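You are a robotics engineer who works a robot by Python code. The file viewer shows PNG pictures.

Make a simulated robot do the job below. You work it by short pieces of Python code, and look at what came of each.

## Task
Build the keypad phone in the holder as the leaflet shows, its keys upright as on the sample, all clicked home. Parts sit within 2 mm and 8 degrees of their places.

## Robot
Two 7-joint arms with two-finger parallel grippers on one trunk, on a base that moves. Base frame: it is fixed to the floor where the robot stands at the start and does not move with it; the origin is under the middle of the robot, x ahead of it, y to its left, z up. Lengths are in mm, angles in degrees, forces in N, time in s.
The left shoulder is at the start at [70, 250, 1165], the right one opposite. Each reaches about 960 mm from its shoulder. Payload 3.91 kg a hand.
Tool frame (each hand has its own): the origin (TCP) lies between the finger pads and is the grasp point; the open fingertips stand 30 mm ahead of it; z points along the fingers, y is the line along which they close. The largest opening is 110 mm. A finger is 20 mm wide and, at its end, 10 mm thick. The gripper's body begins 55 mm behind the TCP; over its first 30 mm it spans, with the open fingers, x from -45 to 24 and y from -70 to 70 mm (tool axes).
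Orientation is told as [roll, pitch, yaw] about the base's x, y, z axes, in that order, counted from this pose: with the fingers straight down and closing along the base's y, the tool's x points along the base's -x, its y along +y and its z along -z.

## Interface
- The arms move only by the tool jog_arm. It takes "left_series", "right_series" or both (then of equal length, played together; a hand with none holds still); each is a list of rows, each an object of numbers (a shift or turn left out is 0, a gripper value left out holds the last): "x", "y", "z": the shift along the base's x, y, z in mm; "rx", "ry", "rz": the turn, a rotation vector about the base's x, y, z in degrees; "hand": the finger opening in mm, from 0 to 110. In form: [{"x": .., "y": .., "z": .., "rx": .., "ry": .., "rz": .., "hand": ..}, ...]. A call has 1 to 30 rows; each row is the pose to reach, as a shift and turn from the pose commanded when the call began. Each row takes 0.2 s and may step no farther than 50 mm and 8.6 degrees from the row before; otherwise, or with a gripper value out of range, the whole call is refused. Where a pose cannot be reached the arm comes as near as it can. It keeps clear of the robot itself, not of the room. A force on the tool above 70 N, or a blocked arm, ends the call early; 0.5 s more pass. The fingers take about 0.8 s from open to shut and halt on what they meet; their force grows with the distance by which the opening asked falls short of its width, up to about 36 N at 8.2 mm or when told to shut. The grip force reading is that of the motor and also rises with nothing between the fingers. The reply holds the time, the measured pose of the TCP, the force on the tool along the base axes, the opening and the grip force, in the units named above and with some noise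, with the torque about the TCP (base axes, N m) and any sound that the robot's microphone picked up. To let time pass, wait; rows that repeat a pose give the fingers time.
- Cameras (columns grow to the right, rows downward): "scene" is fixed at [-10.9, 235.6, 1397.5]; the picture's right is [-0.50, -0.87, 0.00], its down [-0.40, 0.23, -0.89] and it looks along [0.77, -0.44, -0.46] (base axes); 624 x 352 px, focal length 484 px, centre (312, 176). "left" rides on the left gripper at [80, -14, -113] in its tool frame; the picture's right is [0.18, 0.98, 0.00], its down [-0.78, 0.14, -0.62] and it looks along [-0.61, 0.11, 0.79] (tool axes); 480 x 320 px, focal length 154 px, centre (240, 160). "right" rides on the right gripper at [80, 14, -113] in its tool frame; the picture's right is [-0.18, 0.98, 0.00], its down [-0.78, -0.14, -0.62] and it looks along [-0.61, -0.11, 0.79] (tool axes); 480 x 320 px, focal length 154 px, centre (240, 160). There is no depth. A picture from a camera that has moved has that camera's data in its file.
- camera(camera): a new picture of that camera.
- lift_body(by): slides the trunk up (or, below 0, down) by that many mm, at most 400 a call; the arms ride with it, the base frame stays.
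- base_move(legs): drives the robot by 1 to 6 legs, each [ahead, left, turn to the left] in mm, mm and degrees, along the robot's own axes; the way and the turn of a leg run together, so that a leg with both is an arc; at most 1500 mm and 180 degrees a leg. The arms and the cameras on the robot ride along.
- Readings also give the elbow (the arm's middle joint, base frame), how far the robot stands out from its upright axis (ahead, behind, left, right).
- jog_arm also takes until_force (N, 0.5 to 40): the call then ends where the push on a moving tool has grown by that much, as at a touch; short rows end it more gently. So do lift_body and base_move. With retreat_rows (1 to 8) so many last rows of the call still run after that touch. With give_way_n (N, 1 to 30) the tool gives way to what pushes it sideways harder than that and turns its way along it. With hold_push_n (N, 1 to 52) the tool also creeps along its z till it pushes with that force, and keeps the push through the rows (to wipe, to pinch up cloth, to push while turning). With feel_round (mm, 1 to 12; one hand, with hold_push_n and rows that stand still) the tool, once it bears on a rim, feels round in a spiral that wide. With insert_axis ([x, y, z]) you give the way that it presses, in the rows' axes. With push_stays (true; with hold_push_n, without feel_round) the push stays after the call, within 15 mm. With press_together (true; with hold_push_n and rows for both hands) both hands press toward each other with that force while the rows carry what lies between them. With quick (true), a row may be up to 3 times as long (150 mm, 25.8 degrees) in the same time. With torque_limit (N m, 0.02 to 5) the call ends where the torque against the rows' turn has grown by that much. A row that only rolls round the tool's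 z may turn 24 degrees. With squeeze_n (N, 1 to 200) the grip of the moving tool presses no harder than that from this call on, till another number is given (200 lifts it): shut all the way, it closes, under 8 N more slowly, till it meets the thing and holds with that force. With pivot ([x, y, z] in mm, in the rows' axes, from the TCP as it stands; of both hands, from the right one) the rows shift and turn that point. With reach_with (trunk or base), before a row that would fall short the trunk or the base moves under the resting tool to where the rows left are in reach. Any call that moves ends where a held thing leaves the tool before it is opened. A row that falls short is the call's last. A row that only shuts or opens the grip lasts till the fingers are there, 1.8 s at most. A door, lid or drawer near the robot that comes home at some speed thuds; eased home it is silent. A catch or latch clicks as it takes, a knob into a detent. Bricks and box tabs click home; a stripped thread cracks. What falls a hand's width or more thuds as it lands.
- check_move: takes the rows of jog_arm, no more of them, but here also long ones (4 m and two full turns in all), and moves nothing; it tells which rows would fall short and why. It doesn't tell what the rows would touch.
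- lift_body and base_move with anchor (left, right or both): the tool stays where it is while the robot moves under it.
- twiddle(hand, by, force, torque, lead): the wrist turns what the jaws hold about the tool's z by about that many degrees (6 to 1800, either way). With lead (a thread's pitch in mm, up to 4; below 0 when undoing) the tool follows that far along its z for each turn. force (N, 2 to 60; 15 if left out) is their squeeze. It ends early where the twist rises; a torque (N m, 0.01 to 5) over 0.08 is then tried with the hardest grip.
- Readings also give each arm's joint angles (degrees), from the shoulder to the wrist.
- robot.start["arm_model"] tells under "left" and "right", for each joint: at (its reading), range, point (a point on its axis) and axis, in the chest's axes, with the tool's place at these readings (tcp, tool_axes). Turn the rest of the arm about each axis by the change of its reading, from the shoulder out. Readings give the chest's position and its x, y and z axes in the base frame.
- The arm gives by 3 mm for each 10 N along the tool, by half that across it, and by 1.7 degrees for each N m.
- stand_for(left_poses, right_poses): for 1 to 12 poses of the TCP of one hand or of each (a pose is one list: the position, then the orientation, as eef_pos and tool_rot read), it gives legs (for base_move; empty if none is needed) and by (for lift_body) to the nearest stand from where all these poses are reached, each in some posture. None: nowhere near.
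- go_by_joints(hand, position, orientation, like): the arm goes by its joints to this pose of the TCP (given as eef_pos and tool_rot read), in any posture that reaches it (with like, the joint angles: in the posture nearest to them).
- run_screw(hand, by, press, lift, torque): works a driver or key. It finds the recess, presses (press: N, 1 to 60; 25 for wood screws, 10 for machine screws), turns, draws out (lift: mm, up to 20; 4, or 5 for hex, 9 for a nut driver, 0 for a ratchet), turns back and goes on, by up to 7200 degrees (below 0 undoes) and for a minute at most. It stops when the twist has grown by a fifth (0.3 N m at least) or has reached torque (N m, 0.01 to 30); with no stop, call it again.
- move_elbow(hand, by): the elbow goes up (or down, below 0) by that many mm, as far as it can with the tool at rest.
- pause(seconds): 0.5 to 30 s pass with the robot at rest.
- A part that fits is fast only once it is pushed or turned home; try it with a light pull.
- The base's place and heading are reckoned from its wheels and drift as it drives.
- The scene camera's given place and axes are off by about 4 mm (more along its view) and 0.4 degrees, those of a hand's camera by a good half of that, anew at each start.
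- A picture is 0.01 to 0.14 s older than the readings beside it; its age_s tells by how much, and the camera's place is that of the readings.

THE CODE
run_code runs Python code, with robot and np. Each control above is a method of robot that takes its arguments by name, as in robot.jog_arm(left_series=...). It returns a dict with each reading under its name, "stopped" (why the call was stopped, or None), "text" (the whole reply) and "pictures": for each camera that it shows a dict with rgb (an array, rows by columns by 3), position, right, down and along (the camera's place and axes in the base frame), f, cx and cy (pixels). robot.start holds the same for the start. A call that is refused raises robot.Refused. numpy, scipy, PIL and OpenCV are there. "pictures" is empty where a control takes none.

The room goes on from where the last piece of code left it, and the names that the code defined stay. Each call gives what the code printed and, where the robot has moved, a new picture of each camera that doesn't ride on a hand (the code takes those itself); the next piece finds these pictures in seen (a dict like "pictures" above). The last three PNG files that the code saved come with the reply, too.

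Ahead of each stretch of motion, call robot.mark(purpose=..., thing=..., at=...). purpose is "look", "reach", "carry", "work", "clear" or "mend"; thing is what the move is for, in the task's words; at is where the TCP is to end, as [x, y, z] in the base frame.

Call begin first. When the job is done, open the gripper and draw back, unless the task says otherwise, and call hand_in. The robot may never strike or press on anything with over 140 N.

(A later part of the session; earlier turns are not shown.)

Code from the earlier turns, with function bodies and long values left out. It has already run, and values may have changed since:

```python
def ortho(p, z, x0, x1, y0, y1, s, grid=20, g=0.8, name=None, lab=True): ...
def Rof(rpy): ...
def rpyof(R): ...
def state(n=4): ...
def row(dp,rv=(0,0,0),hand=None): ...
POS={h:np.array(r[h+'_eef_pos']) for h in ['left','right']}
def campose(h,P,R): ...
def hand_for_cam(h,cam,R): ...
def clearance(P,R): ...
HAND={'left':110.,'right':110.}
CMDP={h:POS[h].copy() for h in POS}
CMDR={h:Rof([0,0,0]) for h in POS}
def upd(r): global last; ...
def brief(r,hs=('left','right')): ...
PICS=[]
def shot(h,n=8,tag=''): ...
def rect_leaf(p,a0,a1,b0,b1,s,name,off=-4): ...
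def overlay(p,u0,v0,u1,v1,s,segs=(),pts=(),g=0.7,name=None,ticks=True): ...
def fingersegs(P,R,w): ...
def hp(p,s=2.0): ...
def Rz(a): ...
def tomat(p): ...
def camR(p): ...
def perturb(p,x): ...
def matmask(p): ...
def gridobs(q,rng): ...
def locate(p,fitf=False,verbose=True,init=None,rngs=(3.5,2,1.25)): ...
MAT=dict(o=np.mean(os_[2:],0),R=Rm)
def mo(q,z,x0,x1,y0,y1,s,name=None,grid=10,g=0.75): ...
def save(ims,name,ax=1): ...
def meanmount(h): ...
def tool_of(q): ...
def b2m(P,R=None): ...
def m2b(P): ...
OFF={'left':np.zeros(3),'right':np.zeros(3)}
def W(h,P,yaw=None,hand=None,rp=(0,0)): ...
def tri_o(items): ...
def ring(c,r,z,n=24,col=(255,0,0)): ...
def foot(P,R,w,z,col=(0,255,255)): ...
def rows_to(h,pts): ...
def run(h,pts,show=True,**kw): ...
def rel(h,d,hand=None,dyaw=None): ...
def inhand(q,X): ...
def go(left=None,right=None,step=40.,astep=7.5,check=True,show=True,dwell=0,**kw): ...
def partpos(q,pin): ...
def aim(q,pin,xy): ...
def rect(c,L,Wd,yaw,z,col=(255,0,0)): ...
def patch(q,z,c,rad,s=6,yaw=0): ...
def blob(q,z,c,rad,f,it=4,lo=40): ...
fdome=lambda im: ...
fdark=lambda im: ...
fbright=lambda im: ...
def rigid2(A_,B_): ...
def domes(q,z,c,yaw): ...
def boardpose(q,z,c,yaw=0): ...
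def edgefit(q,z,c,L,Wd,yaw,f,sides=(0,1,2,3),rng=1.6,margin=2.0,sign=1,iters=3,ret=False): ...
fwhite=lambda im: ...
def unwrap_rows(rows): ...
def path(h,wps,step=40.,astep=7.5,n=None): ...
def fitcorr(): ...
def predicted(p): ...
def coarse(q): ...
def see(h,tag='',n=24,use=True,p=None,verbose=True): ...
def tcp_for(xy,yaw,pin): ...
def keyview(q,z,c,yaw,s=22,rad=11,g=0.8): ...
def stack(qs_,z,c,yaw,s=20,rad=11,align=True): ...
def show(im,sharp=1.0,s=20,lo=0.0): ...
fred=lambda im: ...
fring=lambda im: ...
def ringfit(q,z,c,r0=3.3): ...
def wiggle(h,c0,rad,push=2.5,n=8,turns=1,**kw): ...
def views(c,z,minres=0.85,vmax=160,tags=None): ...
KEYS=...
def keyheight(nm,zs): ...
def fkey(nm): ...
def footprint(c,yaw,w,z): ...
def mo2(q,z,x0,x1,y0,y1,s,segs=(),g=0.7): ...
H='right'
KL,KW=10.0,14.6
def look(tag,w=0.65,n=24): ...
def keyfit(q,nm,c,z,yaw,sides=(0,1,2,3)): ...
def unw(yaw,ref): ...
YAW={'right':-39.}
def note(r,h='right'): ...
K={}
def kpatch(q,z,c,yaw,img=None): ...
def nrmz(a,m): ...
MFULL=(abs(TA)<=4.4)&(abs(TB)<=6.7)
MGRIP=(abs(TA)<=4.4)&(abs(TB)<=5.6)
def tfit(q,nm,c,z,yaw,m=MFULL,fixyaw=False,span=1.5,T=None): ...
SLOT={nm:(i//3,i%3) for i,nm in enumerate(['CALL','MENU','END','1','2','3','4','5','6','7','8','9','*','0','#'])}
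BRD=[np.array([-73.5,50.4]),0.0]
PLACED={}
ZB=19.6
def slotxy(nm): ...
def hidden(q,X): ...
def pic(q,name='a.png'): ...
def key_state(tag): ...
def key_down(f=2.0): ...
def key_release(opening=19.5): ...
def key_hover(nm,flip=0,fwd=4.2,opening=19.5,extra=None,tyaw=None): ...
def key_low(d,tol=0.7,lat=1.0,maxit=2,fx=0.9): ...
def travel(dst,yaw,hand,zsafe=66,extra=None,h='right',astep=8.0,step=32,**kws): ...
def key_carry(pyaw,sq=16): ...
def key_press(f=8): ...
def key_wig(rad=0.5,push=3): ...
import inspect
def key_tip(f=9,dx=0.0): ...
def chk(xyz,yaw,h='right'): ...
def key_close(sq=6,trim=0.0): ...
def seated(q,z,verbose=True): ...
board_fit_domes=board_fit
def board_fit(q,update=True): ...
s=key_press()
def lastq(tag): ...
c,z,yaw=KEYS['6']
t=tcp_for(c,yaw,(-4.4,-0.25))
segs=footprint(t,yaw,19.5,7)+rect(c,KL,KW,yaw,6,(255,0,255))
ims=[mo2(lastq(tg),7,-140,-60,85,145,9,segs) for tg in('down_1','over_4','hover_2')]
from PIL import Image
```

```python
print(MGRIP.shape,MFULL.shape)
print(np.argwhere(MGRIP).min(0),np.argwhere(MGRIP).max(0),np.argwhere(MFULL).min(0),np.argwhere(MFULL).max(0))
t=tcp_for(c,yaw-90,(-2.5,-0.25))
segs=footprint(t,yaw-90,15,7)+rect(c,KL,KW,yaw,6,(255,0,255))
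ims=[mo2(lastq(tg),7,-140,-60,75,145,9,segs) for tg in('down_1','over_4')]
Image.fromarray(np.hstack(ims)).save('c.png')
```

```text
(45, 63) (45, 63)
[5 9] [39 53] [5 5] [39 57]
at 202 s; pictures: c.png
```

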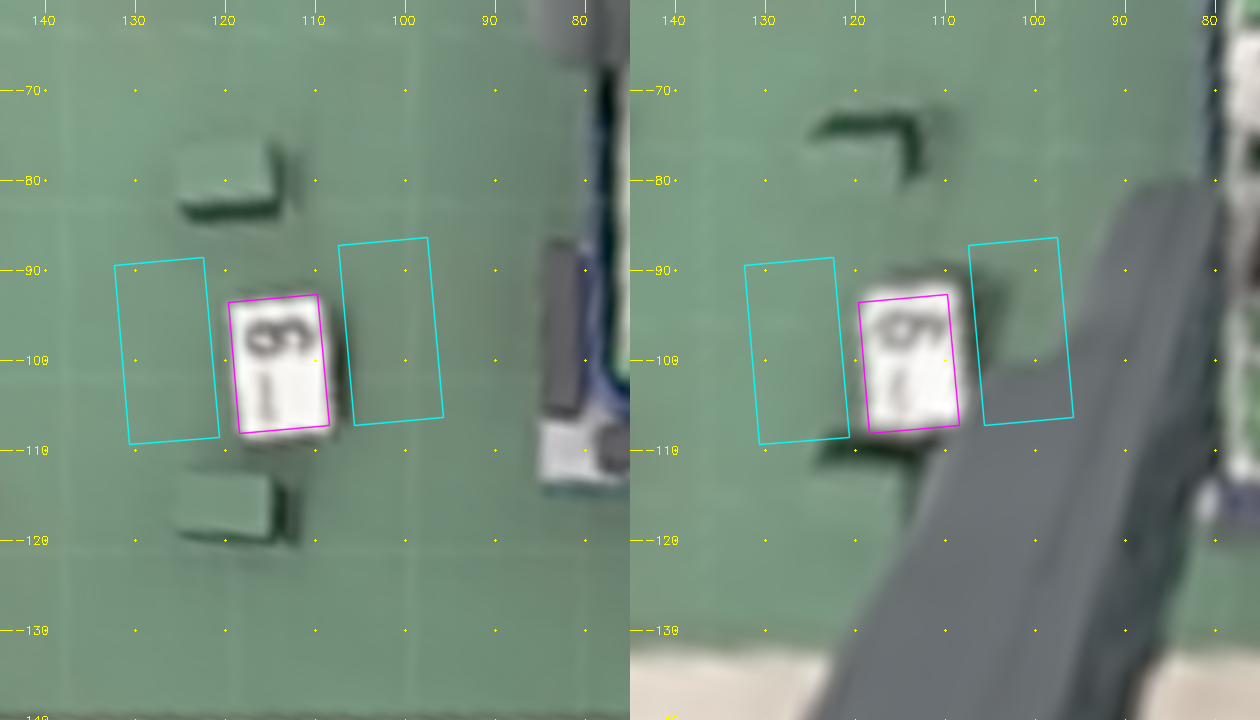

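```python
MSHORT=np.zeros_like(MFULL);MSHORT[10:35,5:58]=True
def gmask(): return MSHORT if K.get('short') else MGRIP
def key_close(sq=6,trim=0.0):
    e=(np.array(tcp_for(K['c'],K['tyaw'],(-K['fwd'],-0.25))+[0])-K['ql']['TP']*[1,1,0])*trim
    r=run(H,[rel(H,e,0)],squeeze_n=sq,show=False); note(r)
    q=look('grip_'+K['nm'],0.5); nm=K['nm']; ty=rpyof(q['TR'])[2]
    ky=ty+90*np.round((K['yaw']-ty)/90)
    pin0=inhand(q,[*K['c'],K['z']]); c0=partpos(q,pin0*[1,0,1])
    f=tfit(q,nm,c0[:2],K['z'],ky,m=gmask()); pin=inhand(q,[*f[0],K['z']])
    print('  in hand: before',pin0.round(2),'seen',pin.round(2),'skew %.1f'%(f[1]-ky),'ncc',f[2],'grip depth %.2f'%(30-pin[2]))
    K.update(qg=q,pin=pin,pin0=pin0,ky=ky)
    overlay(q,215,115,265,155,20,rect(partpos(q,pin),KL,KW,ky,K['z'],(255,0,255)),name='a.png')
    return q
def key_carry(pyaw,sq=16):
    nm=K['nm']; K['held']=True; K['pyaw']=pyaw
    t=tcp_for(slotxy(nm),pyaw,K['pin']); zt=ZB+6+K['pin'][2]
    robot.mark(purpose='carry',thing='key '+nm,at=m2b(t+[zt]).tolist())
    travel(t+[zt+10],pyaw,None,zsafe=72,squeeze_n=sq)
    q=look('over_'+nm,0.8); board_fit(q); bp=partpos(q,K['pin']); ky=rpyof(q['TR'])[2]-pyaw
    f=tfit(q,nm,bp[:2],bp[2],ky,m=gmask()); pin=inhand(q,[*f[0],bp[2]]); sk=(f[1]-ky+180)%360-180
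    print('  key',bp.round(2),'in hand now',pin.round(2),'skew %.1f'%sk,'ncc',f[2],'pocket',slotxy(nm).round(2))
    w0=KW if K.get('short') else KL
    ok=f[2]>0.8 and abs(sk)<4.5 and np.abs(pin-K['pin']).max()<0.8 and w0-1.6<q['w']<w0-0.1
    if ok: K['pin']=np.array([(pin[0]+K['pin'][0])/2,-0.3,K['pin'][2]])
    K['qo']=q; pic(q); return ok
def key_state(tag):
    nm=K['nm']; q=look(tag+'_'+nm,0.5); board_fit(q); bp=partpos(q,K['pin']); ky=rpyof(q['TR'])[2]-K['pyaw']
    f=tfit(q,nm,bp[:2],bp[2],ky,m=gmask()); pin=inhand(q,[*f[0],bp[2]])
    e=slotxy(nm)-bp[:2]; up_=bp[2]-6-ZB
    print('  key above seat %.2f'%up_,'to go',e.round(2),'in hand now',pin.round(2),'skew %.1f'%(f[1]-ky),'ncc',f[2],'tips z %.2f'%(q['TP'][2]-30))
    K.update(qd=q,e=e,up=up_); pic(q); return q
def pic(q,name='a.png'):
    nm=K['nm']; segs=[]
    for o in SLOT: segs+=rect(slotxy(o),10.8,15.4,BRD[1],ZB+2,(255,255,0) if o==nm else (0,120,255))
    if K.get('held'): bp=partpos(q,K['pin']); segs+=rect(bp,KL,KW,rpyof(q['TR'])[2]-K['pyaw'],bp[2],(255,0,255))
    save([overlay(q,195,75,285,170,9.5,segs),overlay(q,195,75,285,170,9.5,ticks=False)],name)
print(KL,KW)
```

```text
10.0 14.6
at 202 s; pictures: none, as the robot has not moved
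```

```python
exec(inspect.getsource(key_carry).replace("w0=KW if K.get('short') else KL","w0=KL if K.get('short') else KW"))
q=key_hover('6',fwd=2.6,opening=15,tyaw=-84.95-90+0.2); K['short']=True
segs=foot(q['TP'],q['TR'],q['w'],7)+rect(K['c'],KL,KW,K['yaw'],6,(255,0,255))
Image.fromarray(mo2(q,7,-140,-60,75,145,9,segs)).save('c.png')
```

```text
t 202.5 F [0.3, 0.1, 0.4] w 14.9 gf 0.2 J7 81.4  ['heard: pop']
  right hover_6 n 185 mad 0.16 coarse 2.25 -6.0 tcp [-96.12 108.67  44.1 ] rpy [0.46, -0.53, -174.43] | seen-cmd [ 4.94 -6.75 -3.03] [-0.51, 0.49, 0.32]
  key: template (array([-100.41,  113.79]), -84.4, 0.79) edges (array([-100.27,  113.42]), np.float64(-84.31), {0: np.float64(-0.53), 1: np.float64(0.29), 2: np.float64(0.65), 3: np.float64(-0.22)}) was [-100.46  114.04] -85.0
at 203 s; pictures: scene, b.png, c.png
```

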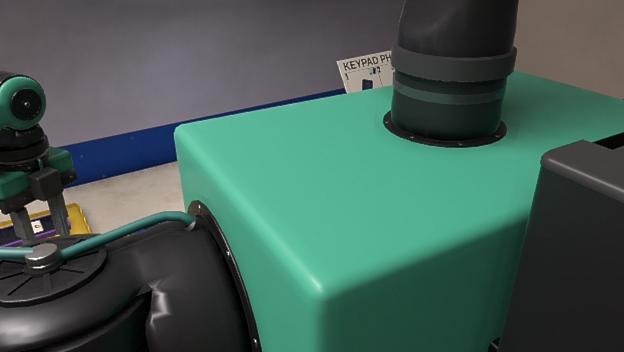

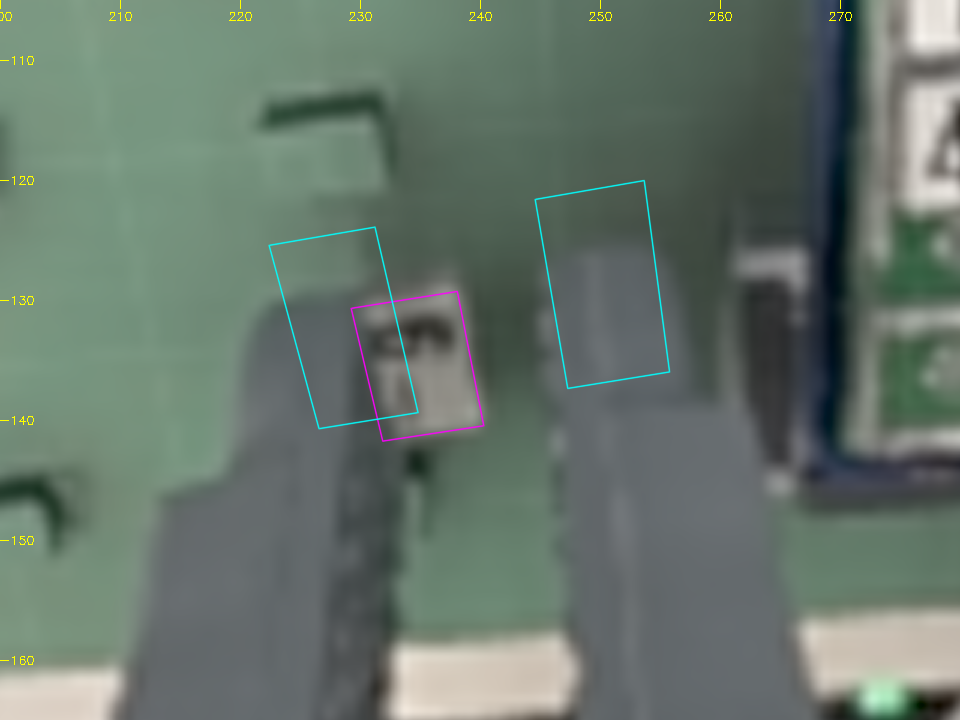

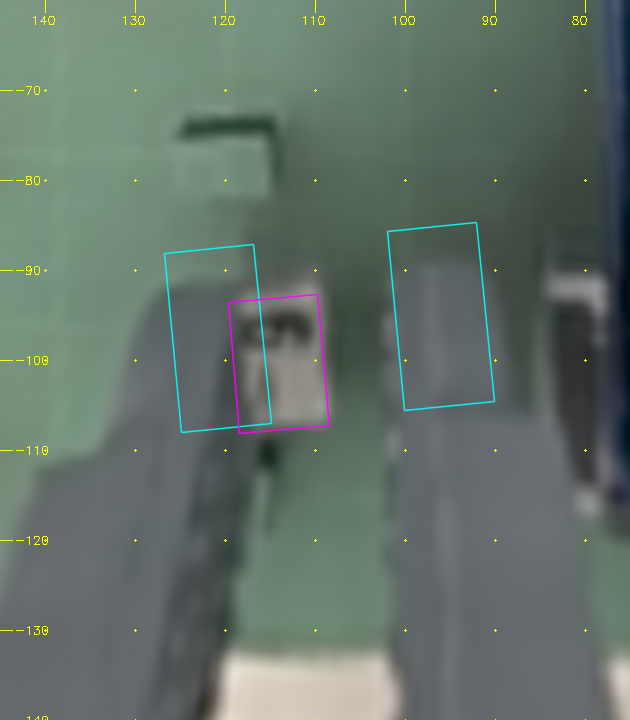

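```python
old=OFF[H].copy(); q=see(H,'pop1',n=32); OFF[H]=old
print(b2m(POS[H]),b2m(CMDP[H]))
save([overlay(q,230,30,370,170,6.5,ticks=True)],'a.png')
Image.fromarray(mo2(q,25.6,-120,30,10,95,7)).save('c.png')
Image.fromarray(q['rgb'].astype(np.uint8)).resize((1440,960),Image.BICUBIC).save('b.png')
```

```text
right pop1 n 183 mad 0.16 coarse 2.25 -6.0 tcp [-96.12 108.66  44.1 ] rpy [0.46, -0.53, -174.43] | seen-cmd [ 4.94 -6.75 -3.04] [-0.5, 0.48, 0.32]
[-101.07032866  115.68372446   48.26037719] [-101.05928401  115.41606235   47.13317772]
at 203 s; pictures: a.png, c.png, b.png
```

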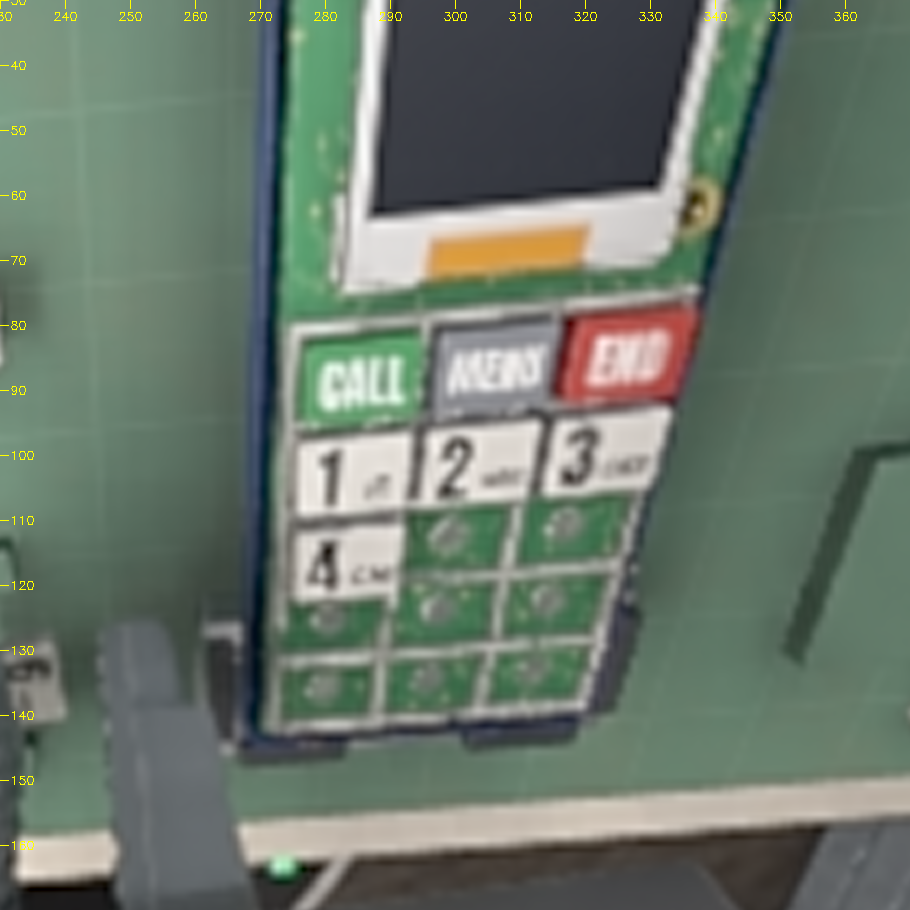

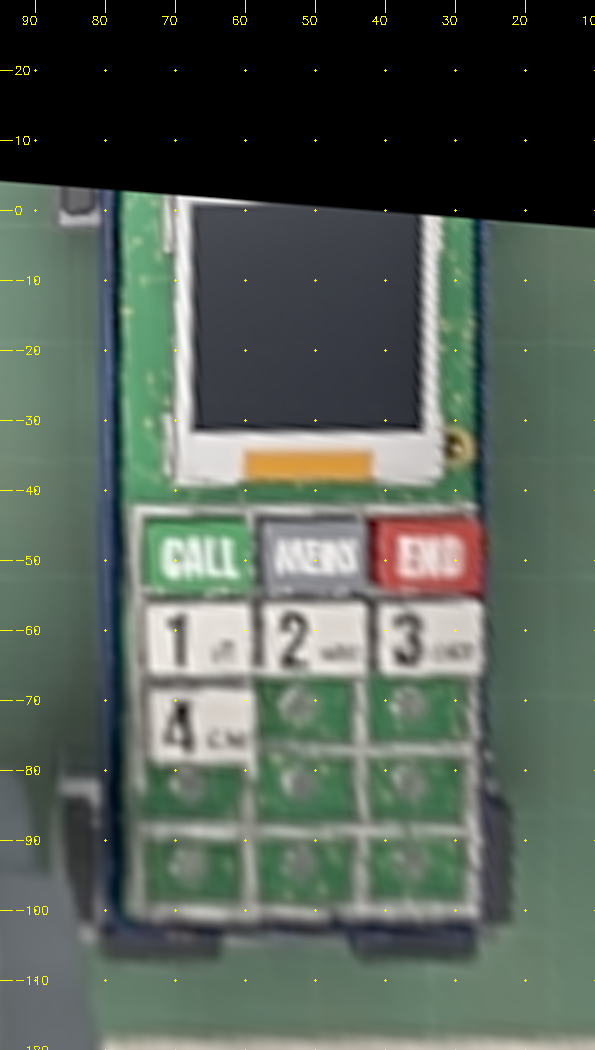

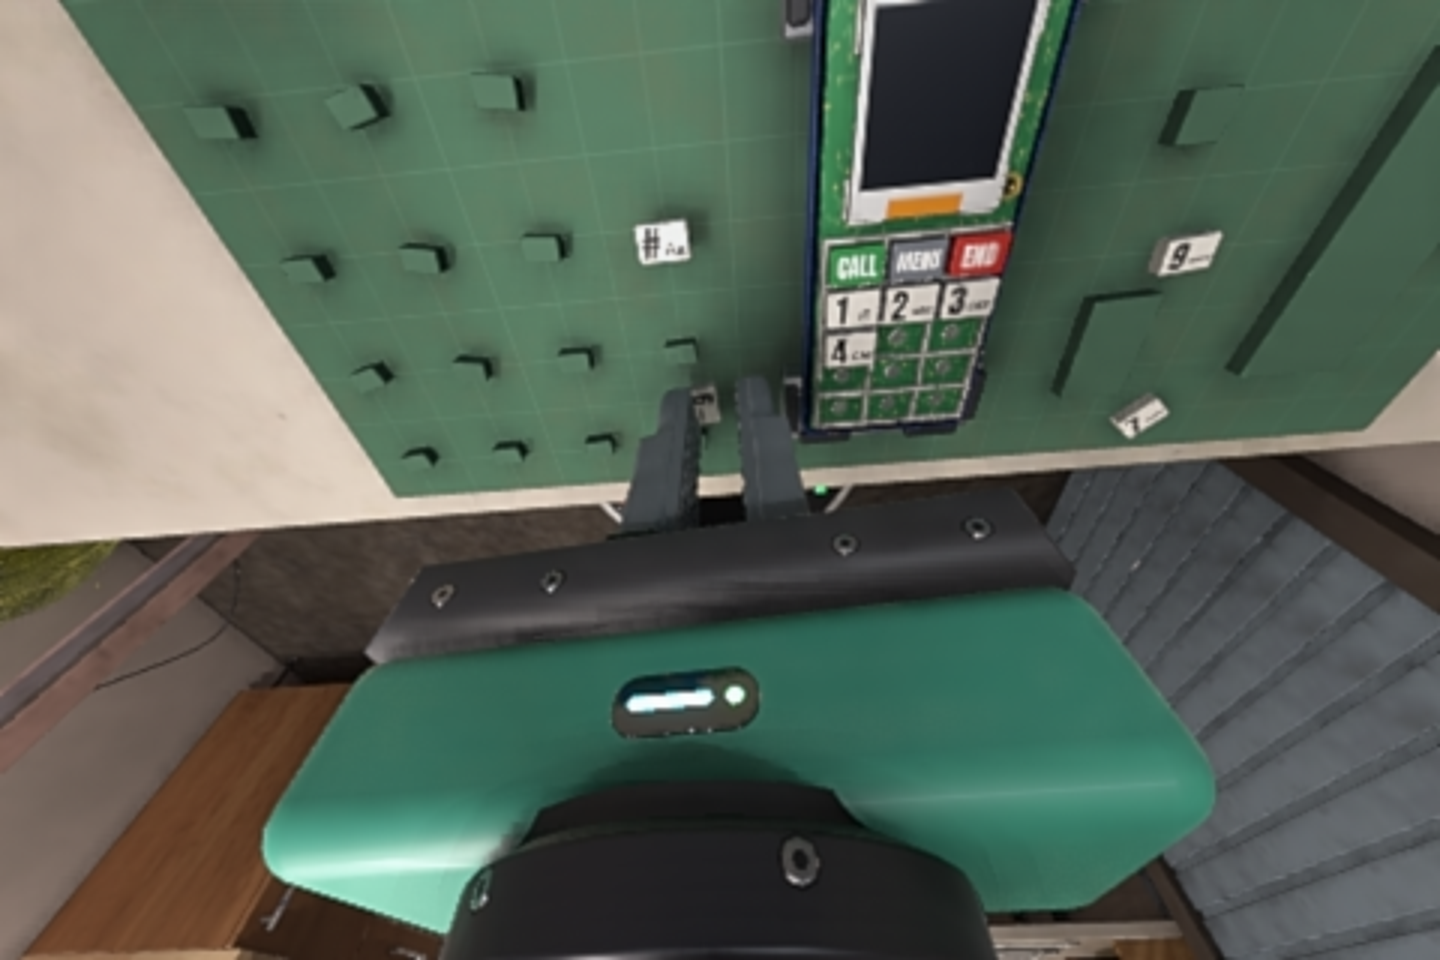

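```python
q=lastq('pop1'); print('cam',q['position'].round(1))
for nm in PLACED:
    c=slotxy(nm); f=tfit(q,nm,c,25.6,BRD[1],span=1.0); print(nm,(f[0]-c).round(2),f[1],f[2])
print('ray per mm up',((slotxy('4')-q['position'][:2])/(q['position'][2]-25.6)).round(2))
for tg in ('press_4','down_4','over_4'):
    k=lastq(tg); print(tg,[(nm,(tfit(k,nm,slotxy(nm),25.6,BRD[1],span=1.0,fixyaw=True)[0]-slotxy(nm)).round(2).tolist()) for nm in('CALL','MENU','END','1','2','3')])
ims=[mo2(lastq(tg),19.6,-120,10,10,95,7) for tg in('over_4','pop1')]
Image.fromarray(np.hstack(ims)).save('c.png')
```

```text
cam [-13.5 102.8 161.3]
CALL [ 0.35 -0.66] 2.3 0.95
END [ 0.18 -0.85] 0.5 0.98
MENU [ 0.26 -0.97] -0.0 0.98
1 [ 0.23 -0.68] 1.1 0.96
3 [ 0.09 -0.96] 0.6 0.98
2 [ 0.15 -0.78] 0.3 0.96
4 [-0.14 -0.87] 0.9 0.93
ray per mm up [-0.44 -0.27]
press_4 [('CALL', [0.2, 0.23]), ('MENU', [0.08, -0.04]), ('END', [-0.06, 0.02]), ('1', [-0.01, 0.22]), ('2', [-0.11, 0.1]), ('3', [-0.25, -0.17])]
down_4 [('CALL', [0.01, 0.1]), ('MENU', [-0.11, -0.12]), ('END', [-0.2, 0.02]), ('1', [-0.17, 0.16]), ('2', [-0.2, 0.08]), ('3', [-0.32, -0.15])]
over_4 [('CALL', [0.59, 0.02]), ('MENU', [0.45, -0.23]), ('END', [0.41, 0.01]), ('1', [0.46, 0.11]), ('2', [0.43, 0.05]), ('3', [0.2, -0.17])]
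at 203 s; pictures: c.png
```

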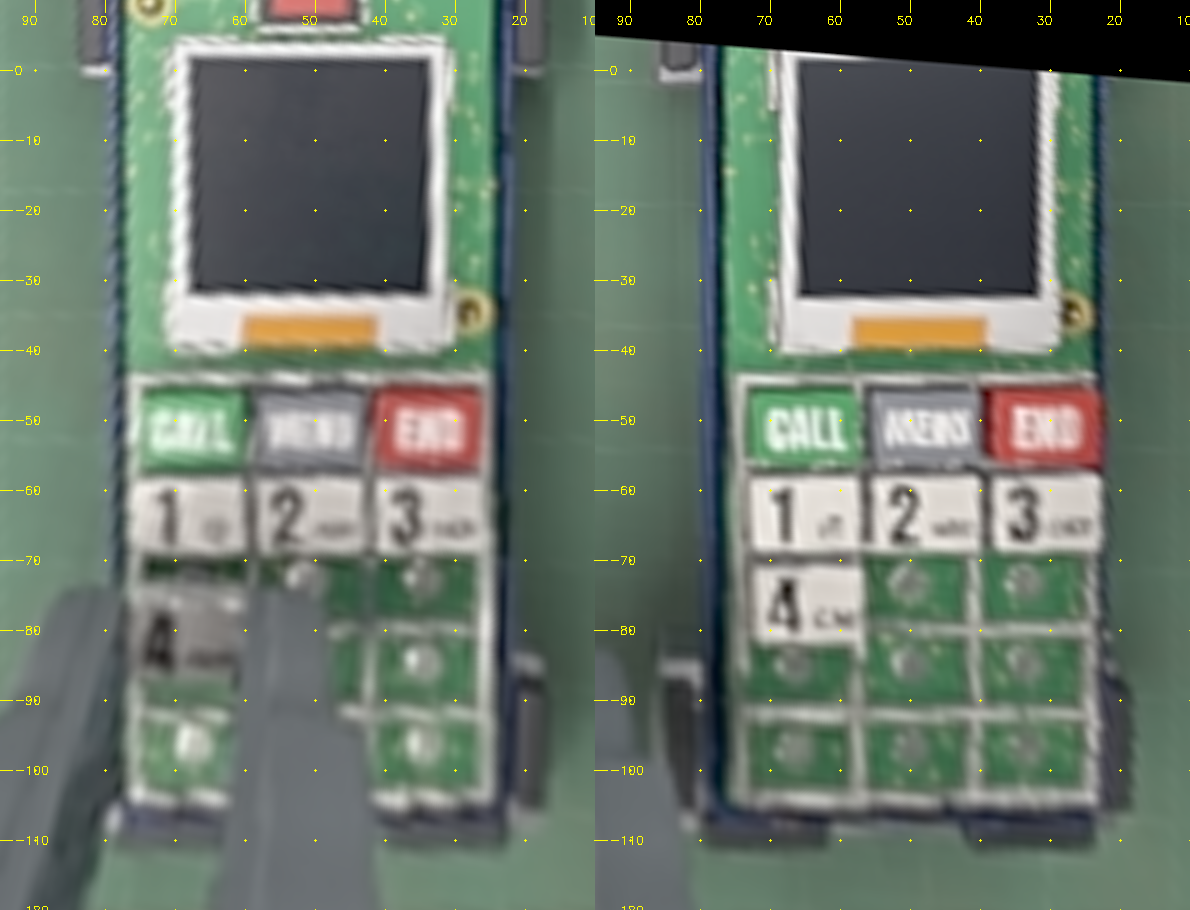

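```python
q=lastq('pop1')
MAT0={k:v.copy() for k,v in MAT.items()}
MAT['R']=Rz(3.45-0.42); OFF[H]=np.array([3.2,-1.4,-3.7])
want=np.array([q['TP'][0]-OFF[H][0],q['TP'][1]-OFF[H][1],0]); o=CMDP[H]-MAT['R']@want; MAT['o']=np.array([o[0],o[1],MAT0['o'][2]])
YAW[H]+=0.42
print(MAT['o'],b2m(CMDP[H])+OFF[H])
def travel(dst,yaw,hand,zsafe=66,extra=None,h='right',astep=8.0,step=32,up=10.0,**kws):
    C0=CMDP[h].copy(); P0=b2m(C0)+OFF[h]+[0,0,up]; y0=YAW[h]; dst=np.array(dst,float); d=dst[:2]-P0[:2]; L=np.linalg.norm(d); u=d/max(L,1e-6); w0=HAND[h]
    zsafe=max(zsafe,P0[2]+3)
    hh=lambda f:None if hand is None else w0+(hand-w0)*f
    a=min(0.2*L,18); wps=[]
    z1=max(P0[2],min(zsafe-4,P0[2]+16))
    if z1>P0[2]+1: wps.append(W(h,[*(P0[:2]+u*0.5),z1],y0,hh(0)))
    wps+=[W(h,[*(P0[:2]+u*a),zsafe],y0+(yaw-y0)*0.12,hh(.15)),W(h,[*(P0[:2]+d/2),zsafe+2],y0+(yaw-y0)*0.5,hh(.6)),W(h,[*(dst[:2]-u*a),zsafe],y0+(yaw-y0)*0.88,hh(1))]
    if dst[2]<zsafe-12: wps.append(W(h,[*(dst[:2]-u*1.0),dst[2]+10],y0+(yaw-y0)*0.99,hh(1)))
    wps.append(W(h,dst,yaw,hand))
    CMDP[h]=C0+[0,0,up]
    try:
        n=max(len(path(h,wps,step,astep)[0]),6); rows,Pn,Rn,Hn=path(h,wps,step,astep,n=n)
    finally: CMDP[h]=C0
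    for rw in rows: rw['z']=rw.get('z',0)+up
    rows=[{'z':up}]+rows+[dict(rows[-1])]          # straight up first
    t=robot.check_move(**{h+'_series':rows})['text']
    if 'every row is in reach' not in t: raise RuntimeError('NOT MOVED: '+t)
    r=robot.jog_arm(**{h+'_series':rows},**kws); upd(r); HAND[h]=Hn; CMDR[h]=Rn.copy()
    CMDP[h]=Pn.copy() if r['stopped'] is None else POS[h].copy()
    YAW[h]=yaw; note(r,h); return r
K['c']=np.array([-100.43,113.95]); K['tyaw']=-174.6;K['yaw']=-84.8
# the hand is 5 mm to one side: cross over above the key first, in the same move
t=tcp_for(K['c'],K['tyaw'],(-K['fwd'],-0.25))
robot.mark(purpose='reach',thing='key 6',at=m2b(t+[34.3]).tolist())
r=run(H,[W(H,t+[42.5],K['tyaw']),W(H,t+[40.5],K['tyaw']),W(H,t+[40.5],K['tyaw'])],show=False);note(r)
q=look('hover2_6',0.7); print(t, tfit(q,'6',K['c'],6,K['yaw'],m=MSHORT))
segs=foot(q['TP'],q['TR'],q['w'],7)+rect(K['c'],KL,KW,K['yaw'],6,(255,0,255))
Image.fromarray(mo2(q,7,-140,-60,75,145,9,segs)).save('c.png')
```

```text
[ 724.32346517 -109.4268726   856.03962281] [-96.11732367 108.66402785  43.43317772]
  t 203.3 F [-0.8, 0.6, -0.9] w 14.9 gf 0.0 J7 81.8  []
  right hover2_6 n 178 mad 0.16 coarse 0.75 -0.75 tcp [-97.83 114.68  40.57] rpy [0.35, -0.46, -174.45] | seen-cmd [ 3.19 -0.67 -3.63] [-0.39, 0.43, 0.16]
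[-97.81801181370237, 113.94579112347736] (array([-100.5 ,  113.95]), -87.9, 0.96)
at 203 s; pictures: scene, c.png
```

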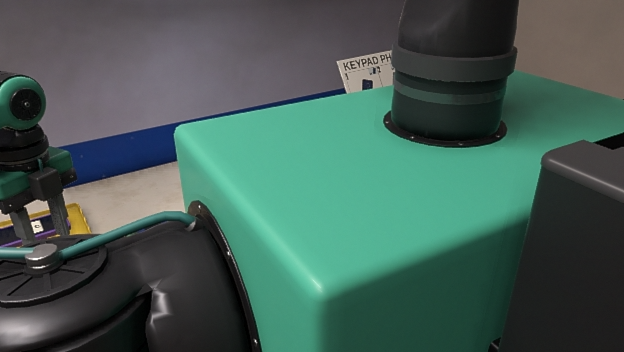

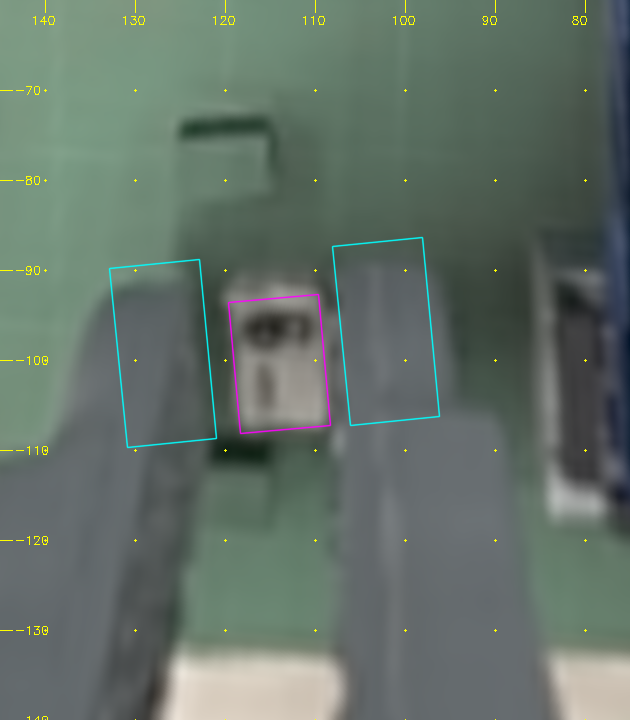

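```python
ok=key_low(1.65,tol=0.4,fx=1.5,lat=0.8)
print(ok)
if ok: key_close(6)
```

```text
t 204.5 F [0.5, -0.8, 0.0] w 14.9 gf 0.0 J7 81.7  []
  right low_6 n 170 mad 0.15 coarse 0.75 0.25 tcp [-98.36 114.59  33.11] rpy [0.3, -0.45, -174.47] | seen-cmd [ 2.65 -0.25 -4.89] [-0.34, 0.42, 0.13]
  err [ 0.55 -0.64  1.24] tool [ 0.47  0.7  -1.24]
  t 205.0 F [0.2, 0.7, -0.1] w 14.9 gf 0.1 J7 81.6  []
  right low_6 n 179 mad 0.15 coarse 0.25 -1.75 tcp [-97.88 114.51  35.25] rpy [0.34, -0.42, -174.46] | seen-cmd [ 2.75  0.13 -3.61] [-0.38, 0.39, 0.14]
  err [ 0.06 -0.57 -0.9 ] tool [0.01 0.57 0.91]
  t 205.5 F [-0.6, 0.0, 0.2] w 14.9 gf 0.0 J7 81.6  []
  right low_6 n 178 mad 0.17 coarse 0.5 -1.75 tcp [-97.99 113.75  34.54] rpy [0.33, -0.43, -174.45] | seen-cmd [ 2.59 -0.24 -3.69] [-0.37, 0.4, 0.15]
  err [ 0.18  0.2  -0.19] tool [ 0.2  -0.18  0.19]
True
  t 206.3 F [0.5, -0.3, -0.4] w 9.8 gf 4.2 J7 81.9  []
  right grip_6 n 175 mad 0.17 coarse 1.0 -0.25 tcp [-98.06 114.19  34.8 ] rpy [0.43, -0.57, -174.76] | seen-cmd [ 2.52  0.2  -3.44] [-0.48, 0.53, -0.16]
  in hand: before [-2.09 -0.19 28.82] seen [-2.79 -0.28 28.83] skew -1.0 ncc 0.94 grip depth 1.17
at 206 s; pictures: scene, a.png
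```

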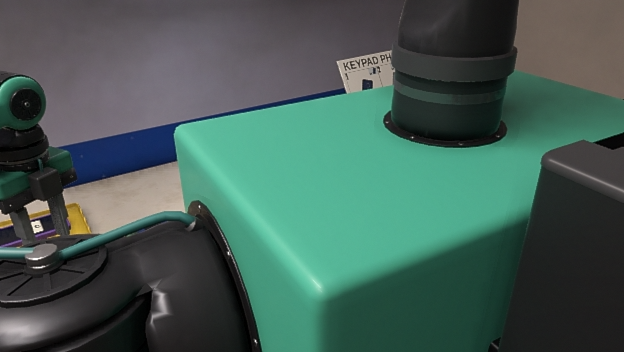

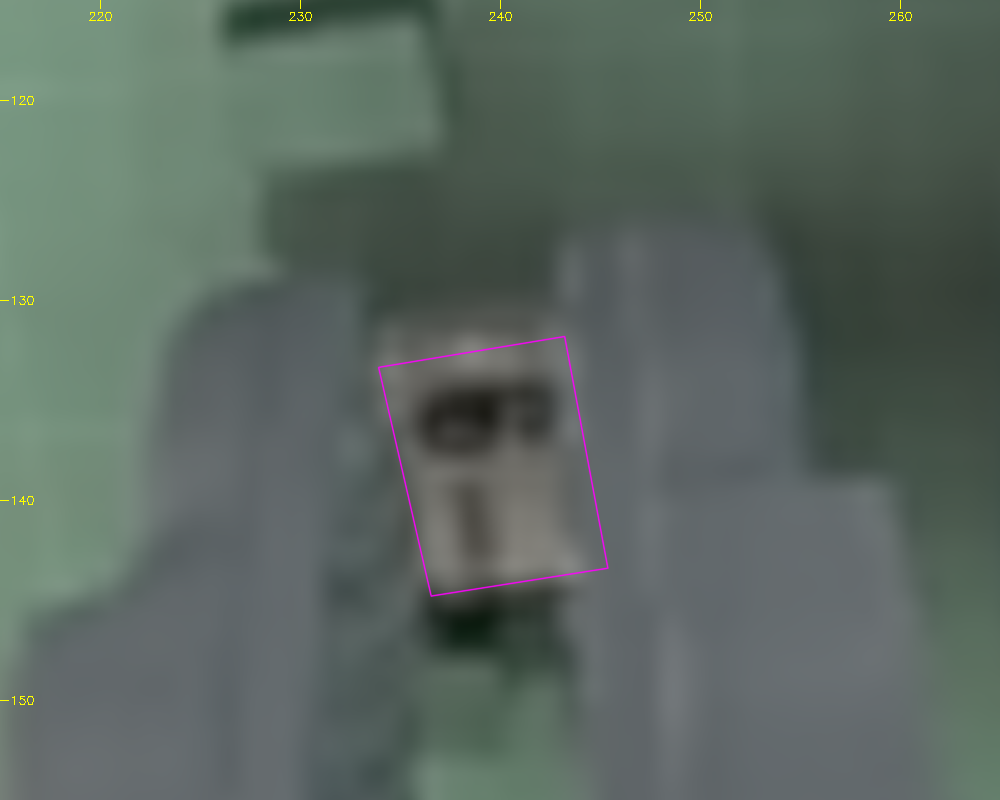

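```python
BRD[0]=np.array([-73.15,49.65]);BRD[1]=0.3
del PLACED['4']; LOOSE4=True
_bfd=board_fit_domes
ok=key_carry(-90,sq=13)
print(ok)
q=K['qo']; seated(q,25.6); print('4',tfit(q,'4',slotxy('4'),25.6,BRD[1],fixyaw=True)[0]-slotxy('4'),'ray',((slotxy('4')-q['position'][:2])/(q['position'][2]-25.6)).round(2))
```

```text
t 209.5 F [-0.1, -0.7, 0.6] w 9.2 gf 12.4 J7 -9.7  []
  right over_6 n 193 mad 0.18 coarse 0.5 0.75 tcp [-72.78  36.15  62.54] rpy [0.14, -0.41, -90.28] | seen-cmd [ 2.59  0.08 -5.49] [-0.41, -0.14, -0.28]
  board from 3 keys [-73.16  49.69] spread [0.03 0.11]
  key [-73.    33.16  33.73] in hand now [-2.79 -0.38 28.83] skew 0.1 ncc 0.94 pocket [-73.08  33.33]
True
    CALL [0.03 0.03] 0.98
    MENU [ 0.   -0.19] 0.98
    1 [-0.04  0.06] 0.97
4 [-0.05152196 -0.15540858] ray [-0.1  -0.33]
at 210 s; pictures: scene, a.png
```

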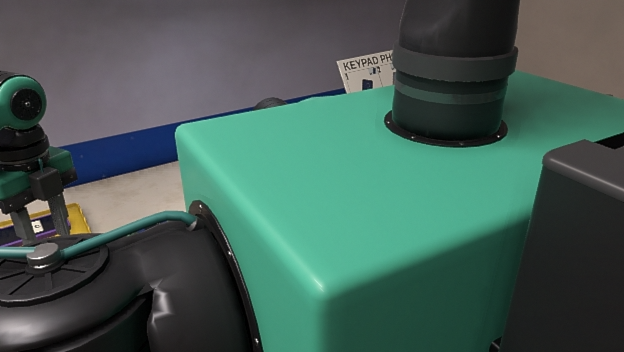

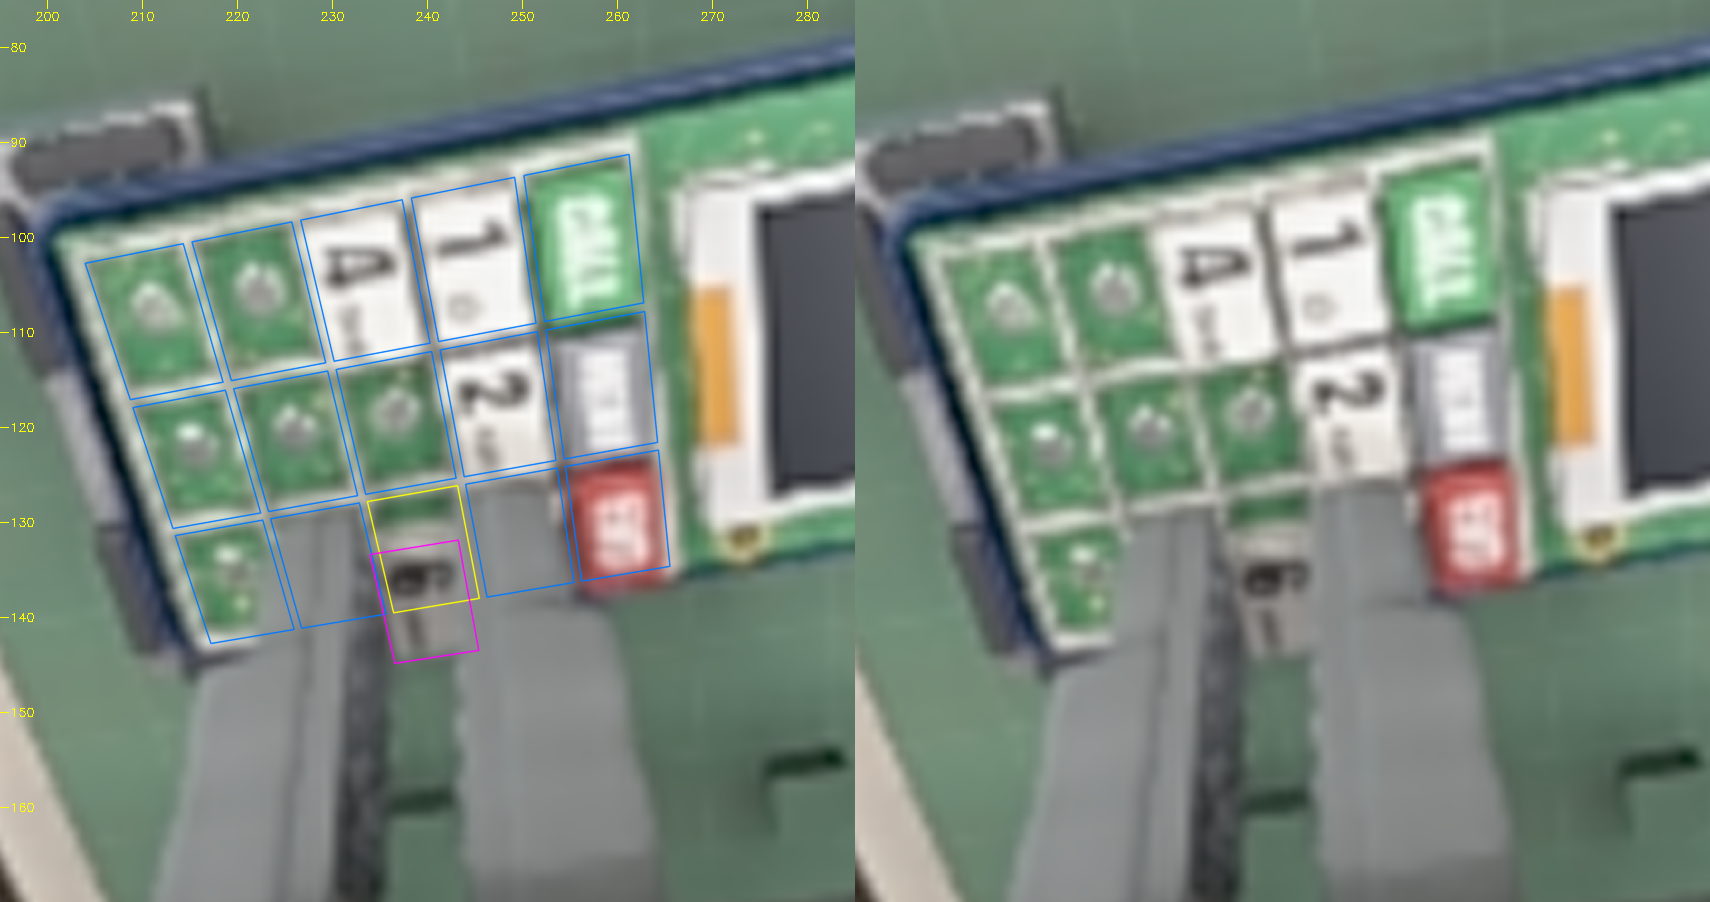

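```python
q=key_down()
```

```text
t 211.8 F [-0.6, 0.2, -0.7] w 9.2 gf 12.6 J7 -10.2 stopped in row 9 (right hand): the force on the tool changed by as much as  []
  right down_6 n 185 mad 0.20 coarse 0.75 -1.0 tcp [-72.86  36.06  55.9 ] rpy [0.03, -0.5, -89.87] | seen-cmd [ 2.56 -0.19 -3.96] [-0.5, -0.04, -0.34]
  board from 3 keys [-72.95  49.58] spread [0.05 0.14]
  key above seat 1.50 to go [0.27 0.2 ] in hand now [-2.59 -0.38 28.82] skew 1.5 ncc 0.93 tips z 25.90
at 212 s; pictures: scene, a.png
```

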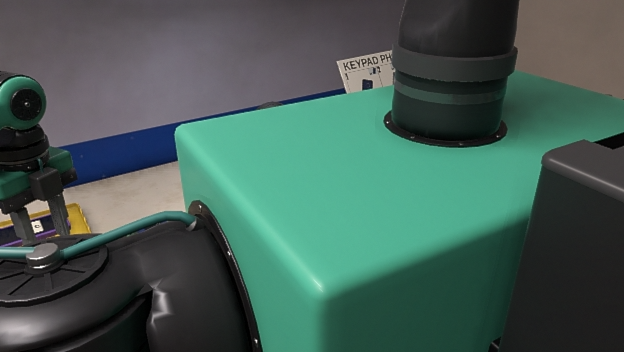

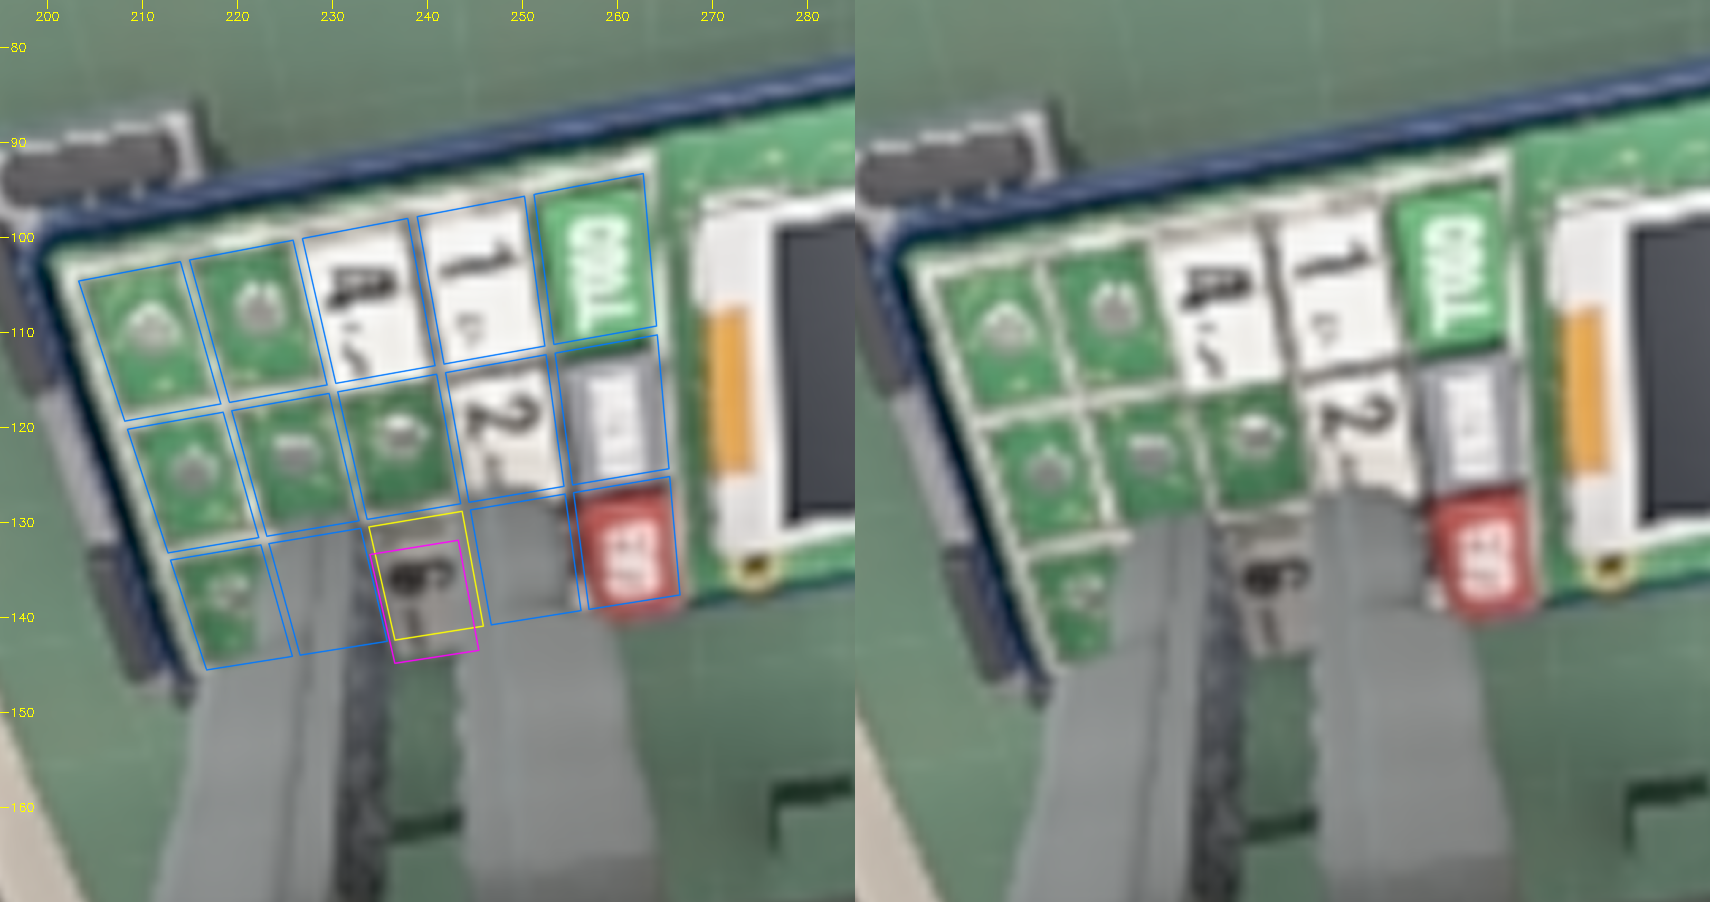

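```python
def key_tip(f=9,dx=0.0,dy=0.0,op=19.5):
    nm=K['nm']; robot.mark(purpose='work',thing='key %s: press home with the fingertips'%nm,at=(POS[H]+[dx,dy,-1]).tolist())
    r=run(H,[rel(H,[0,0,0.3],op),rel(H,[0,0,5.5],op),rel(H,[dx,dy,5.5],op),rel(H,[dx,dy,5.5],0)],show=False); note(r); K['held']=False
    q=look('tip0_'+nm,0.5)
    r=run(H,[rel(H,[0,0,-d]) for d in [2,3.2]+list(np.arange(4.2,12,0.9))],until_force=f,show=False); note(r)
    q2=look('tip1_'+nm,0.5); print('  tips z %.2f -> %.2f'%(q['TP'][2]-30,q2['TP'][2]-30)); pic(q2); K['qd']=q2
    if 'snap' in r['text']: PLACED[nm]=True
    return 'snap' in r['text']
print(key_tip(9,dx=0,dy=-2,op=14.5))
```

```text
t 213.9 F [0.1, -0.2, 0.2] w 0.0 gf 0.0 J7 -10.3  []
  right tip0_6 n 192 mad 0.19 coarse 0.0 1.0 tcp [-73.49  34.14  62.34] rpy [-0.0, -0.28, -89.89] | seen-cmd [ 1.93 -0.11 -3.02] [-0.28, 0.0, -0.36]
  t 216.6 F [-0.6, 0.1, 0.5] w 0.0 gf 0.1 J7 -10.6 stopped in row 11 (right hand): the force on the tool changed by as much as ['heard: snap']
  right tip1_6 n 189 mad 0.17 coarse 0.0 -0.5 tcp [-72.47  33.34  55.69] rpy [0.02, -0.27, -89.88] | seen-cmd [ 2.95 -0.91 -4.58] [-0.27, -0.03, -0.35]
  tips z 32.34 -> 25.69
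True
at 217 s; pictures: scene, a.png
```

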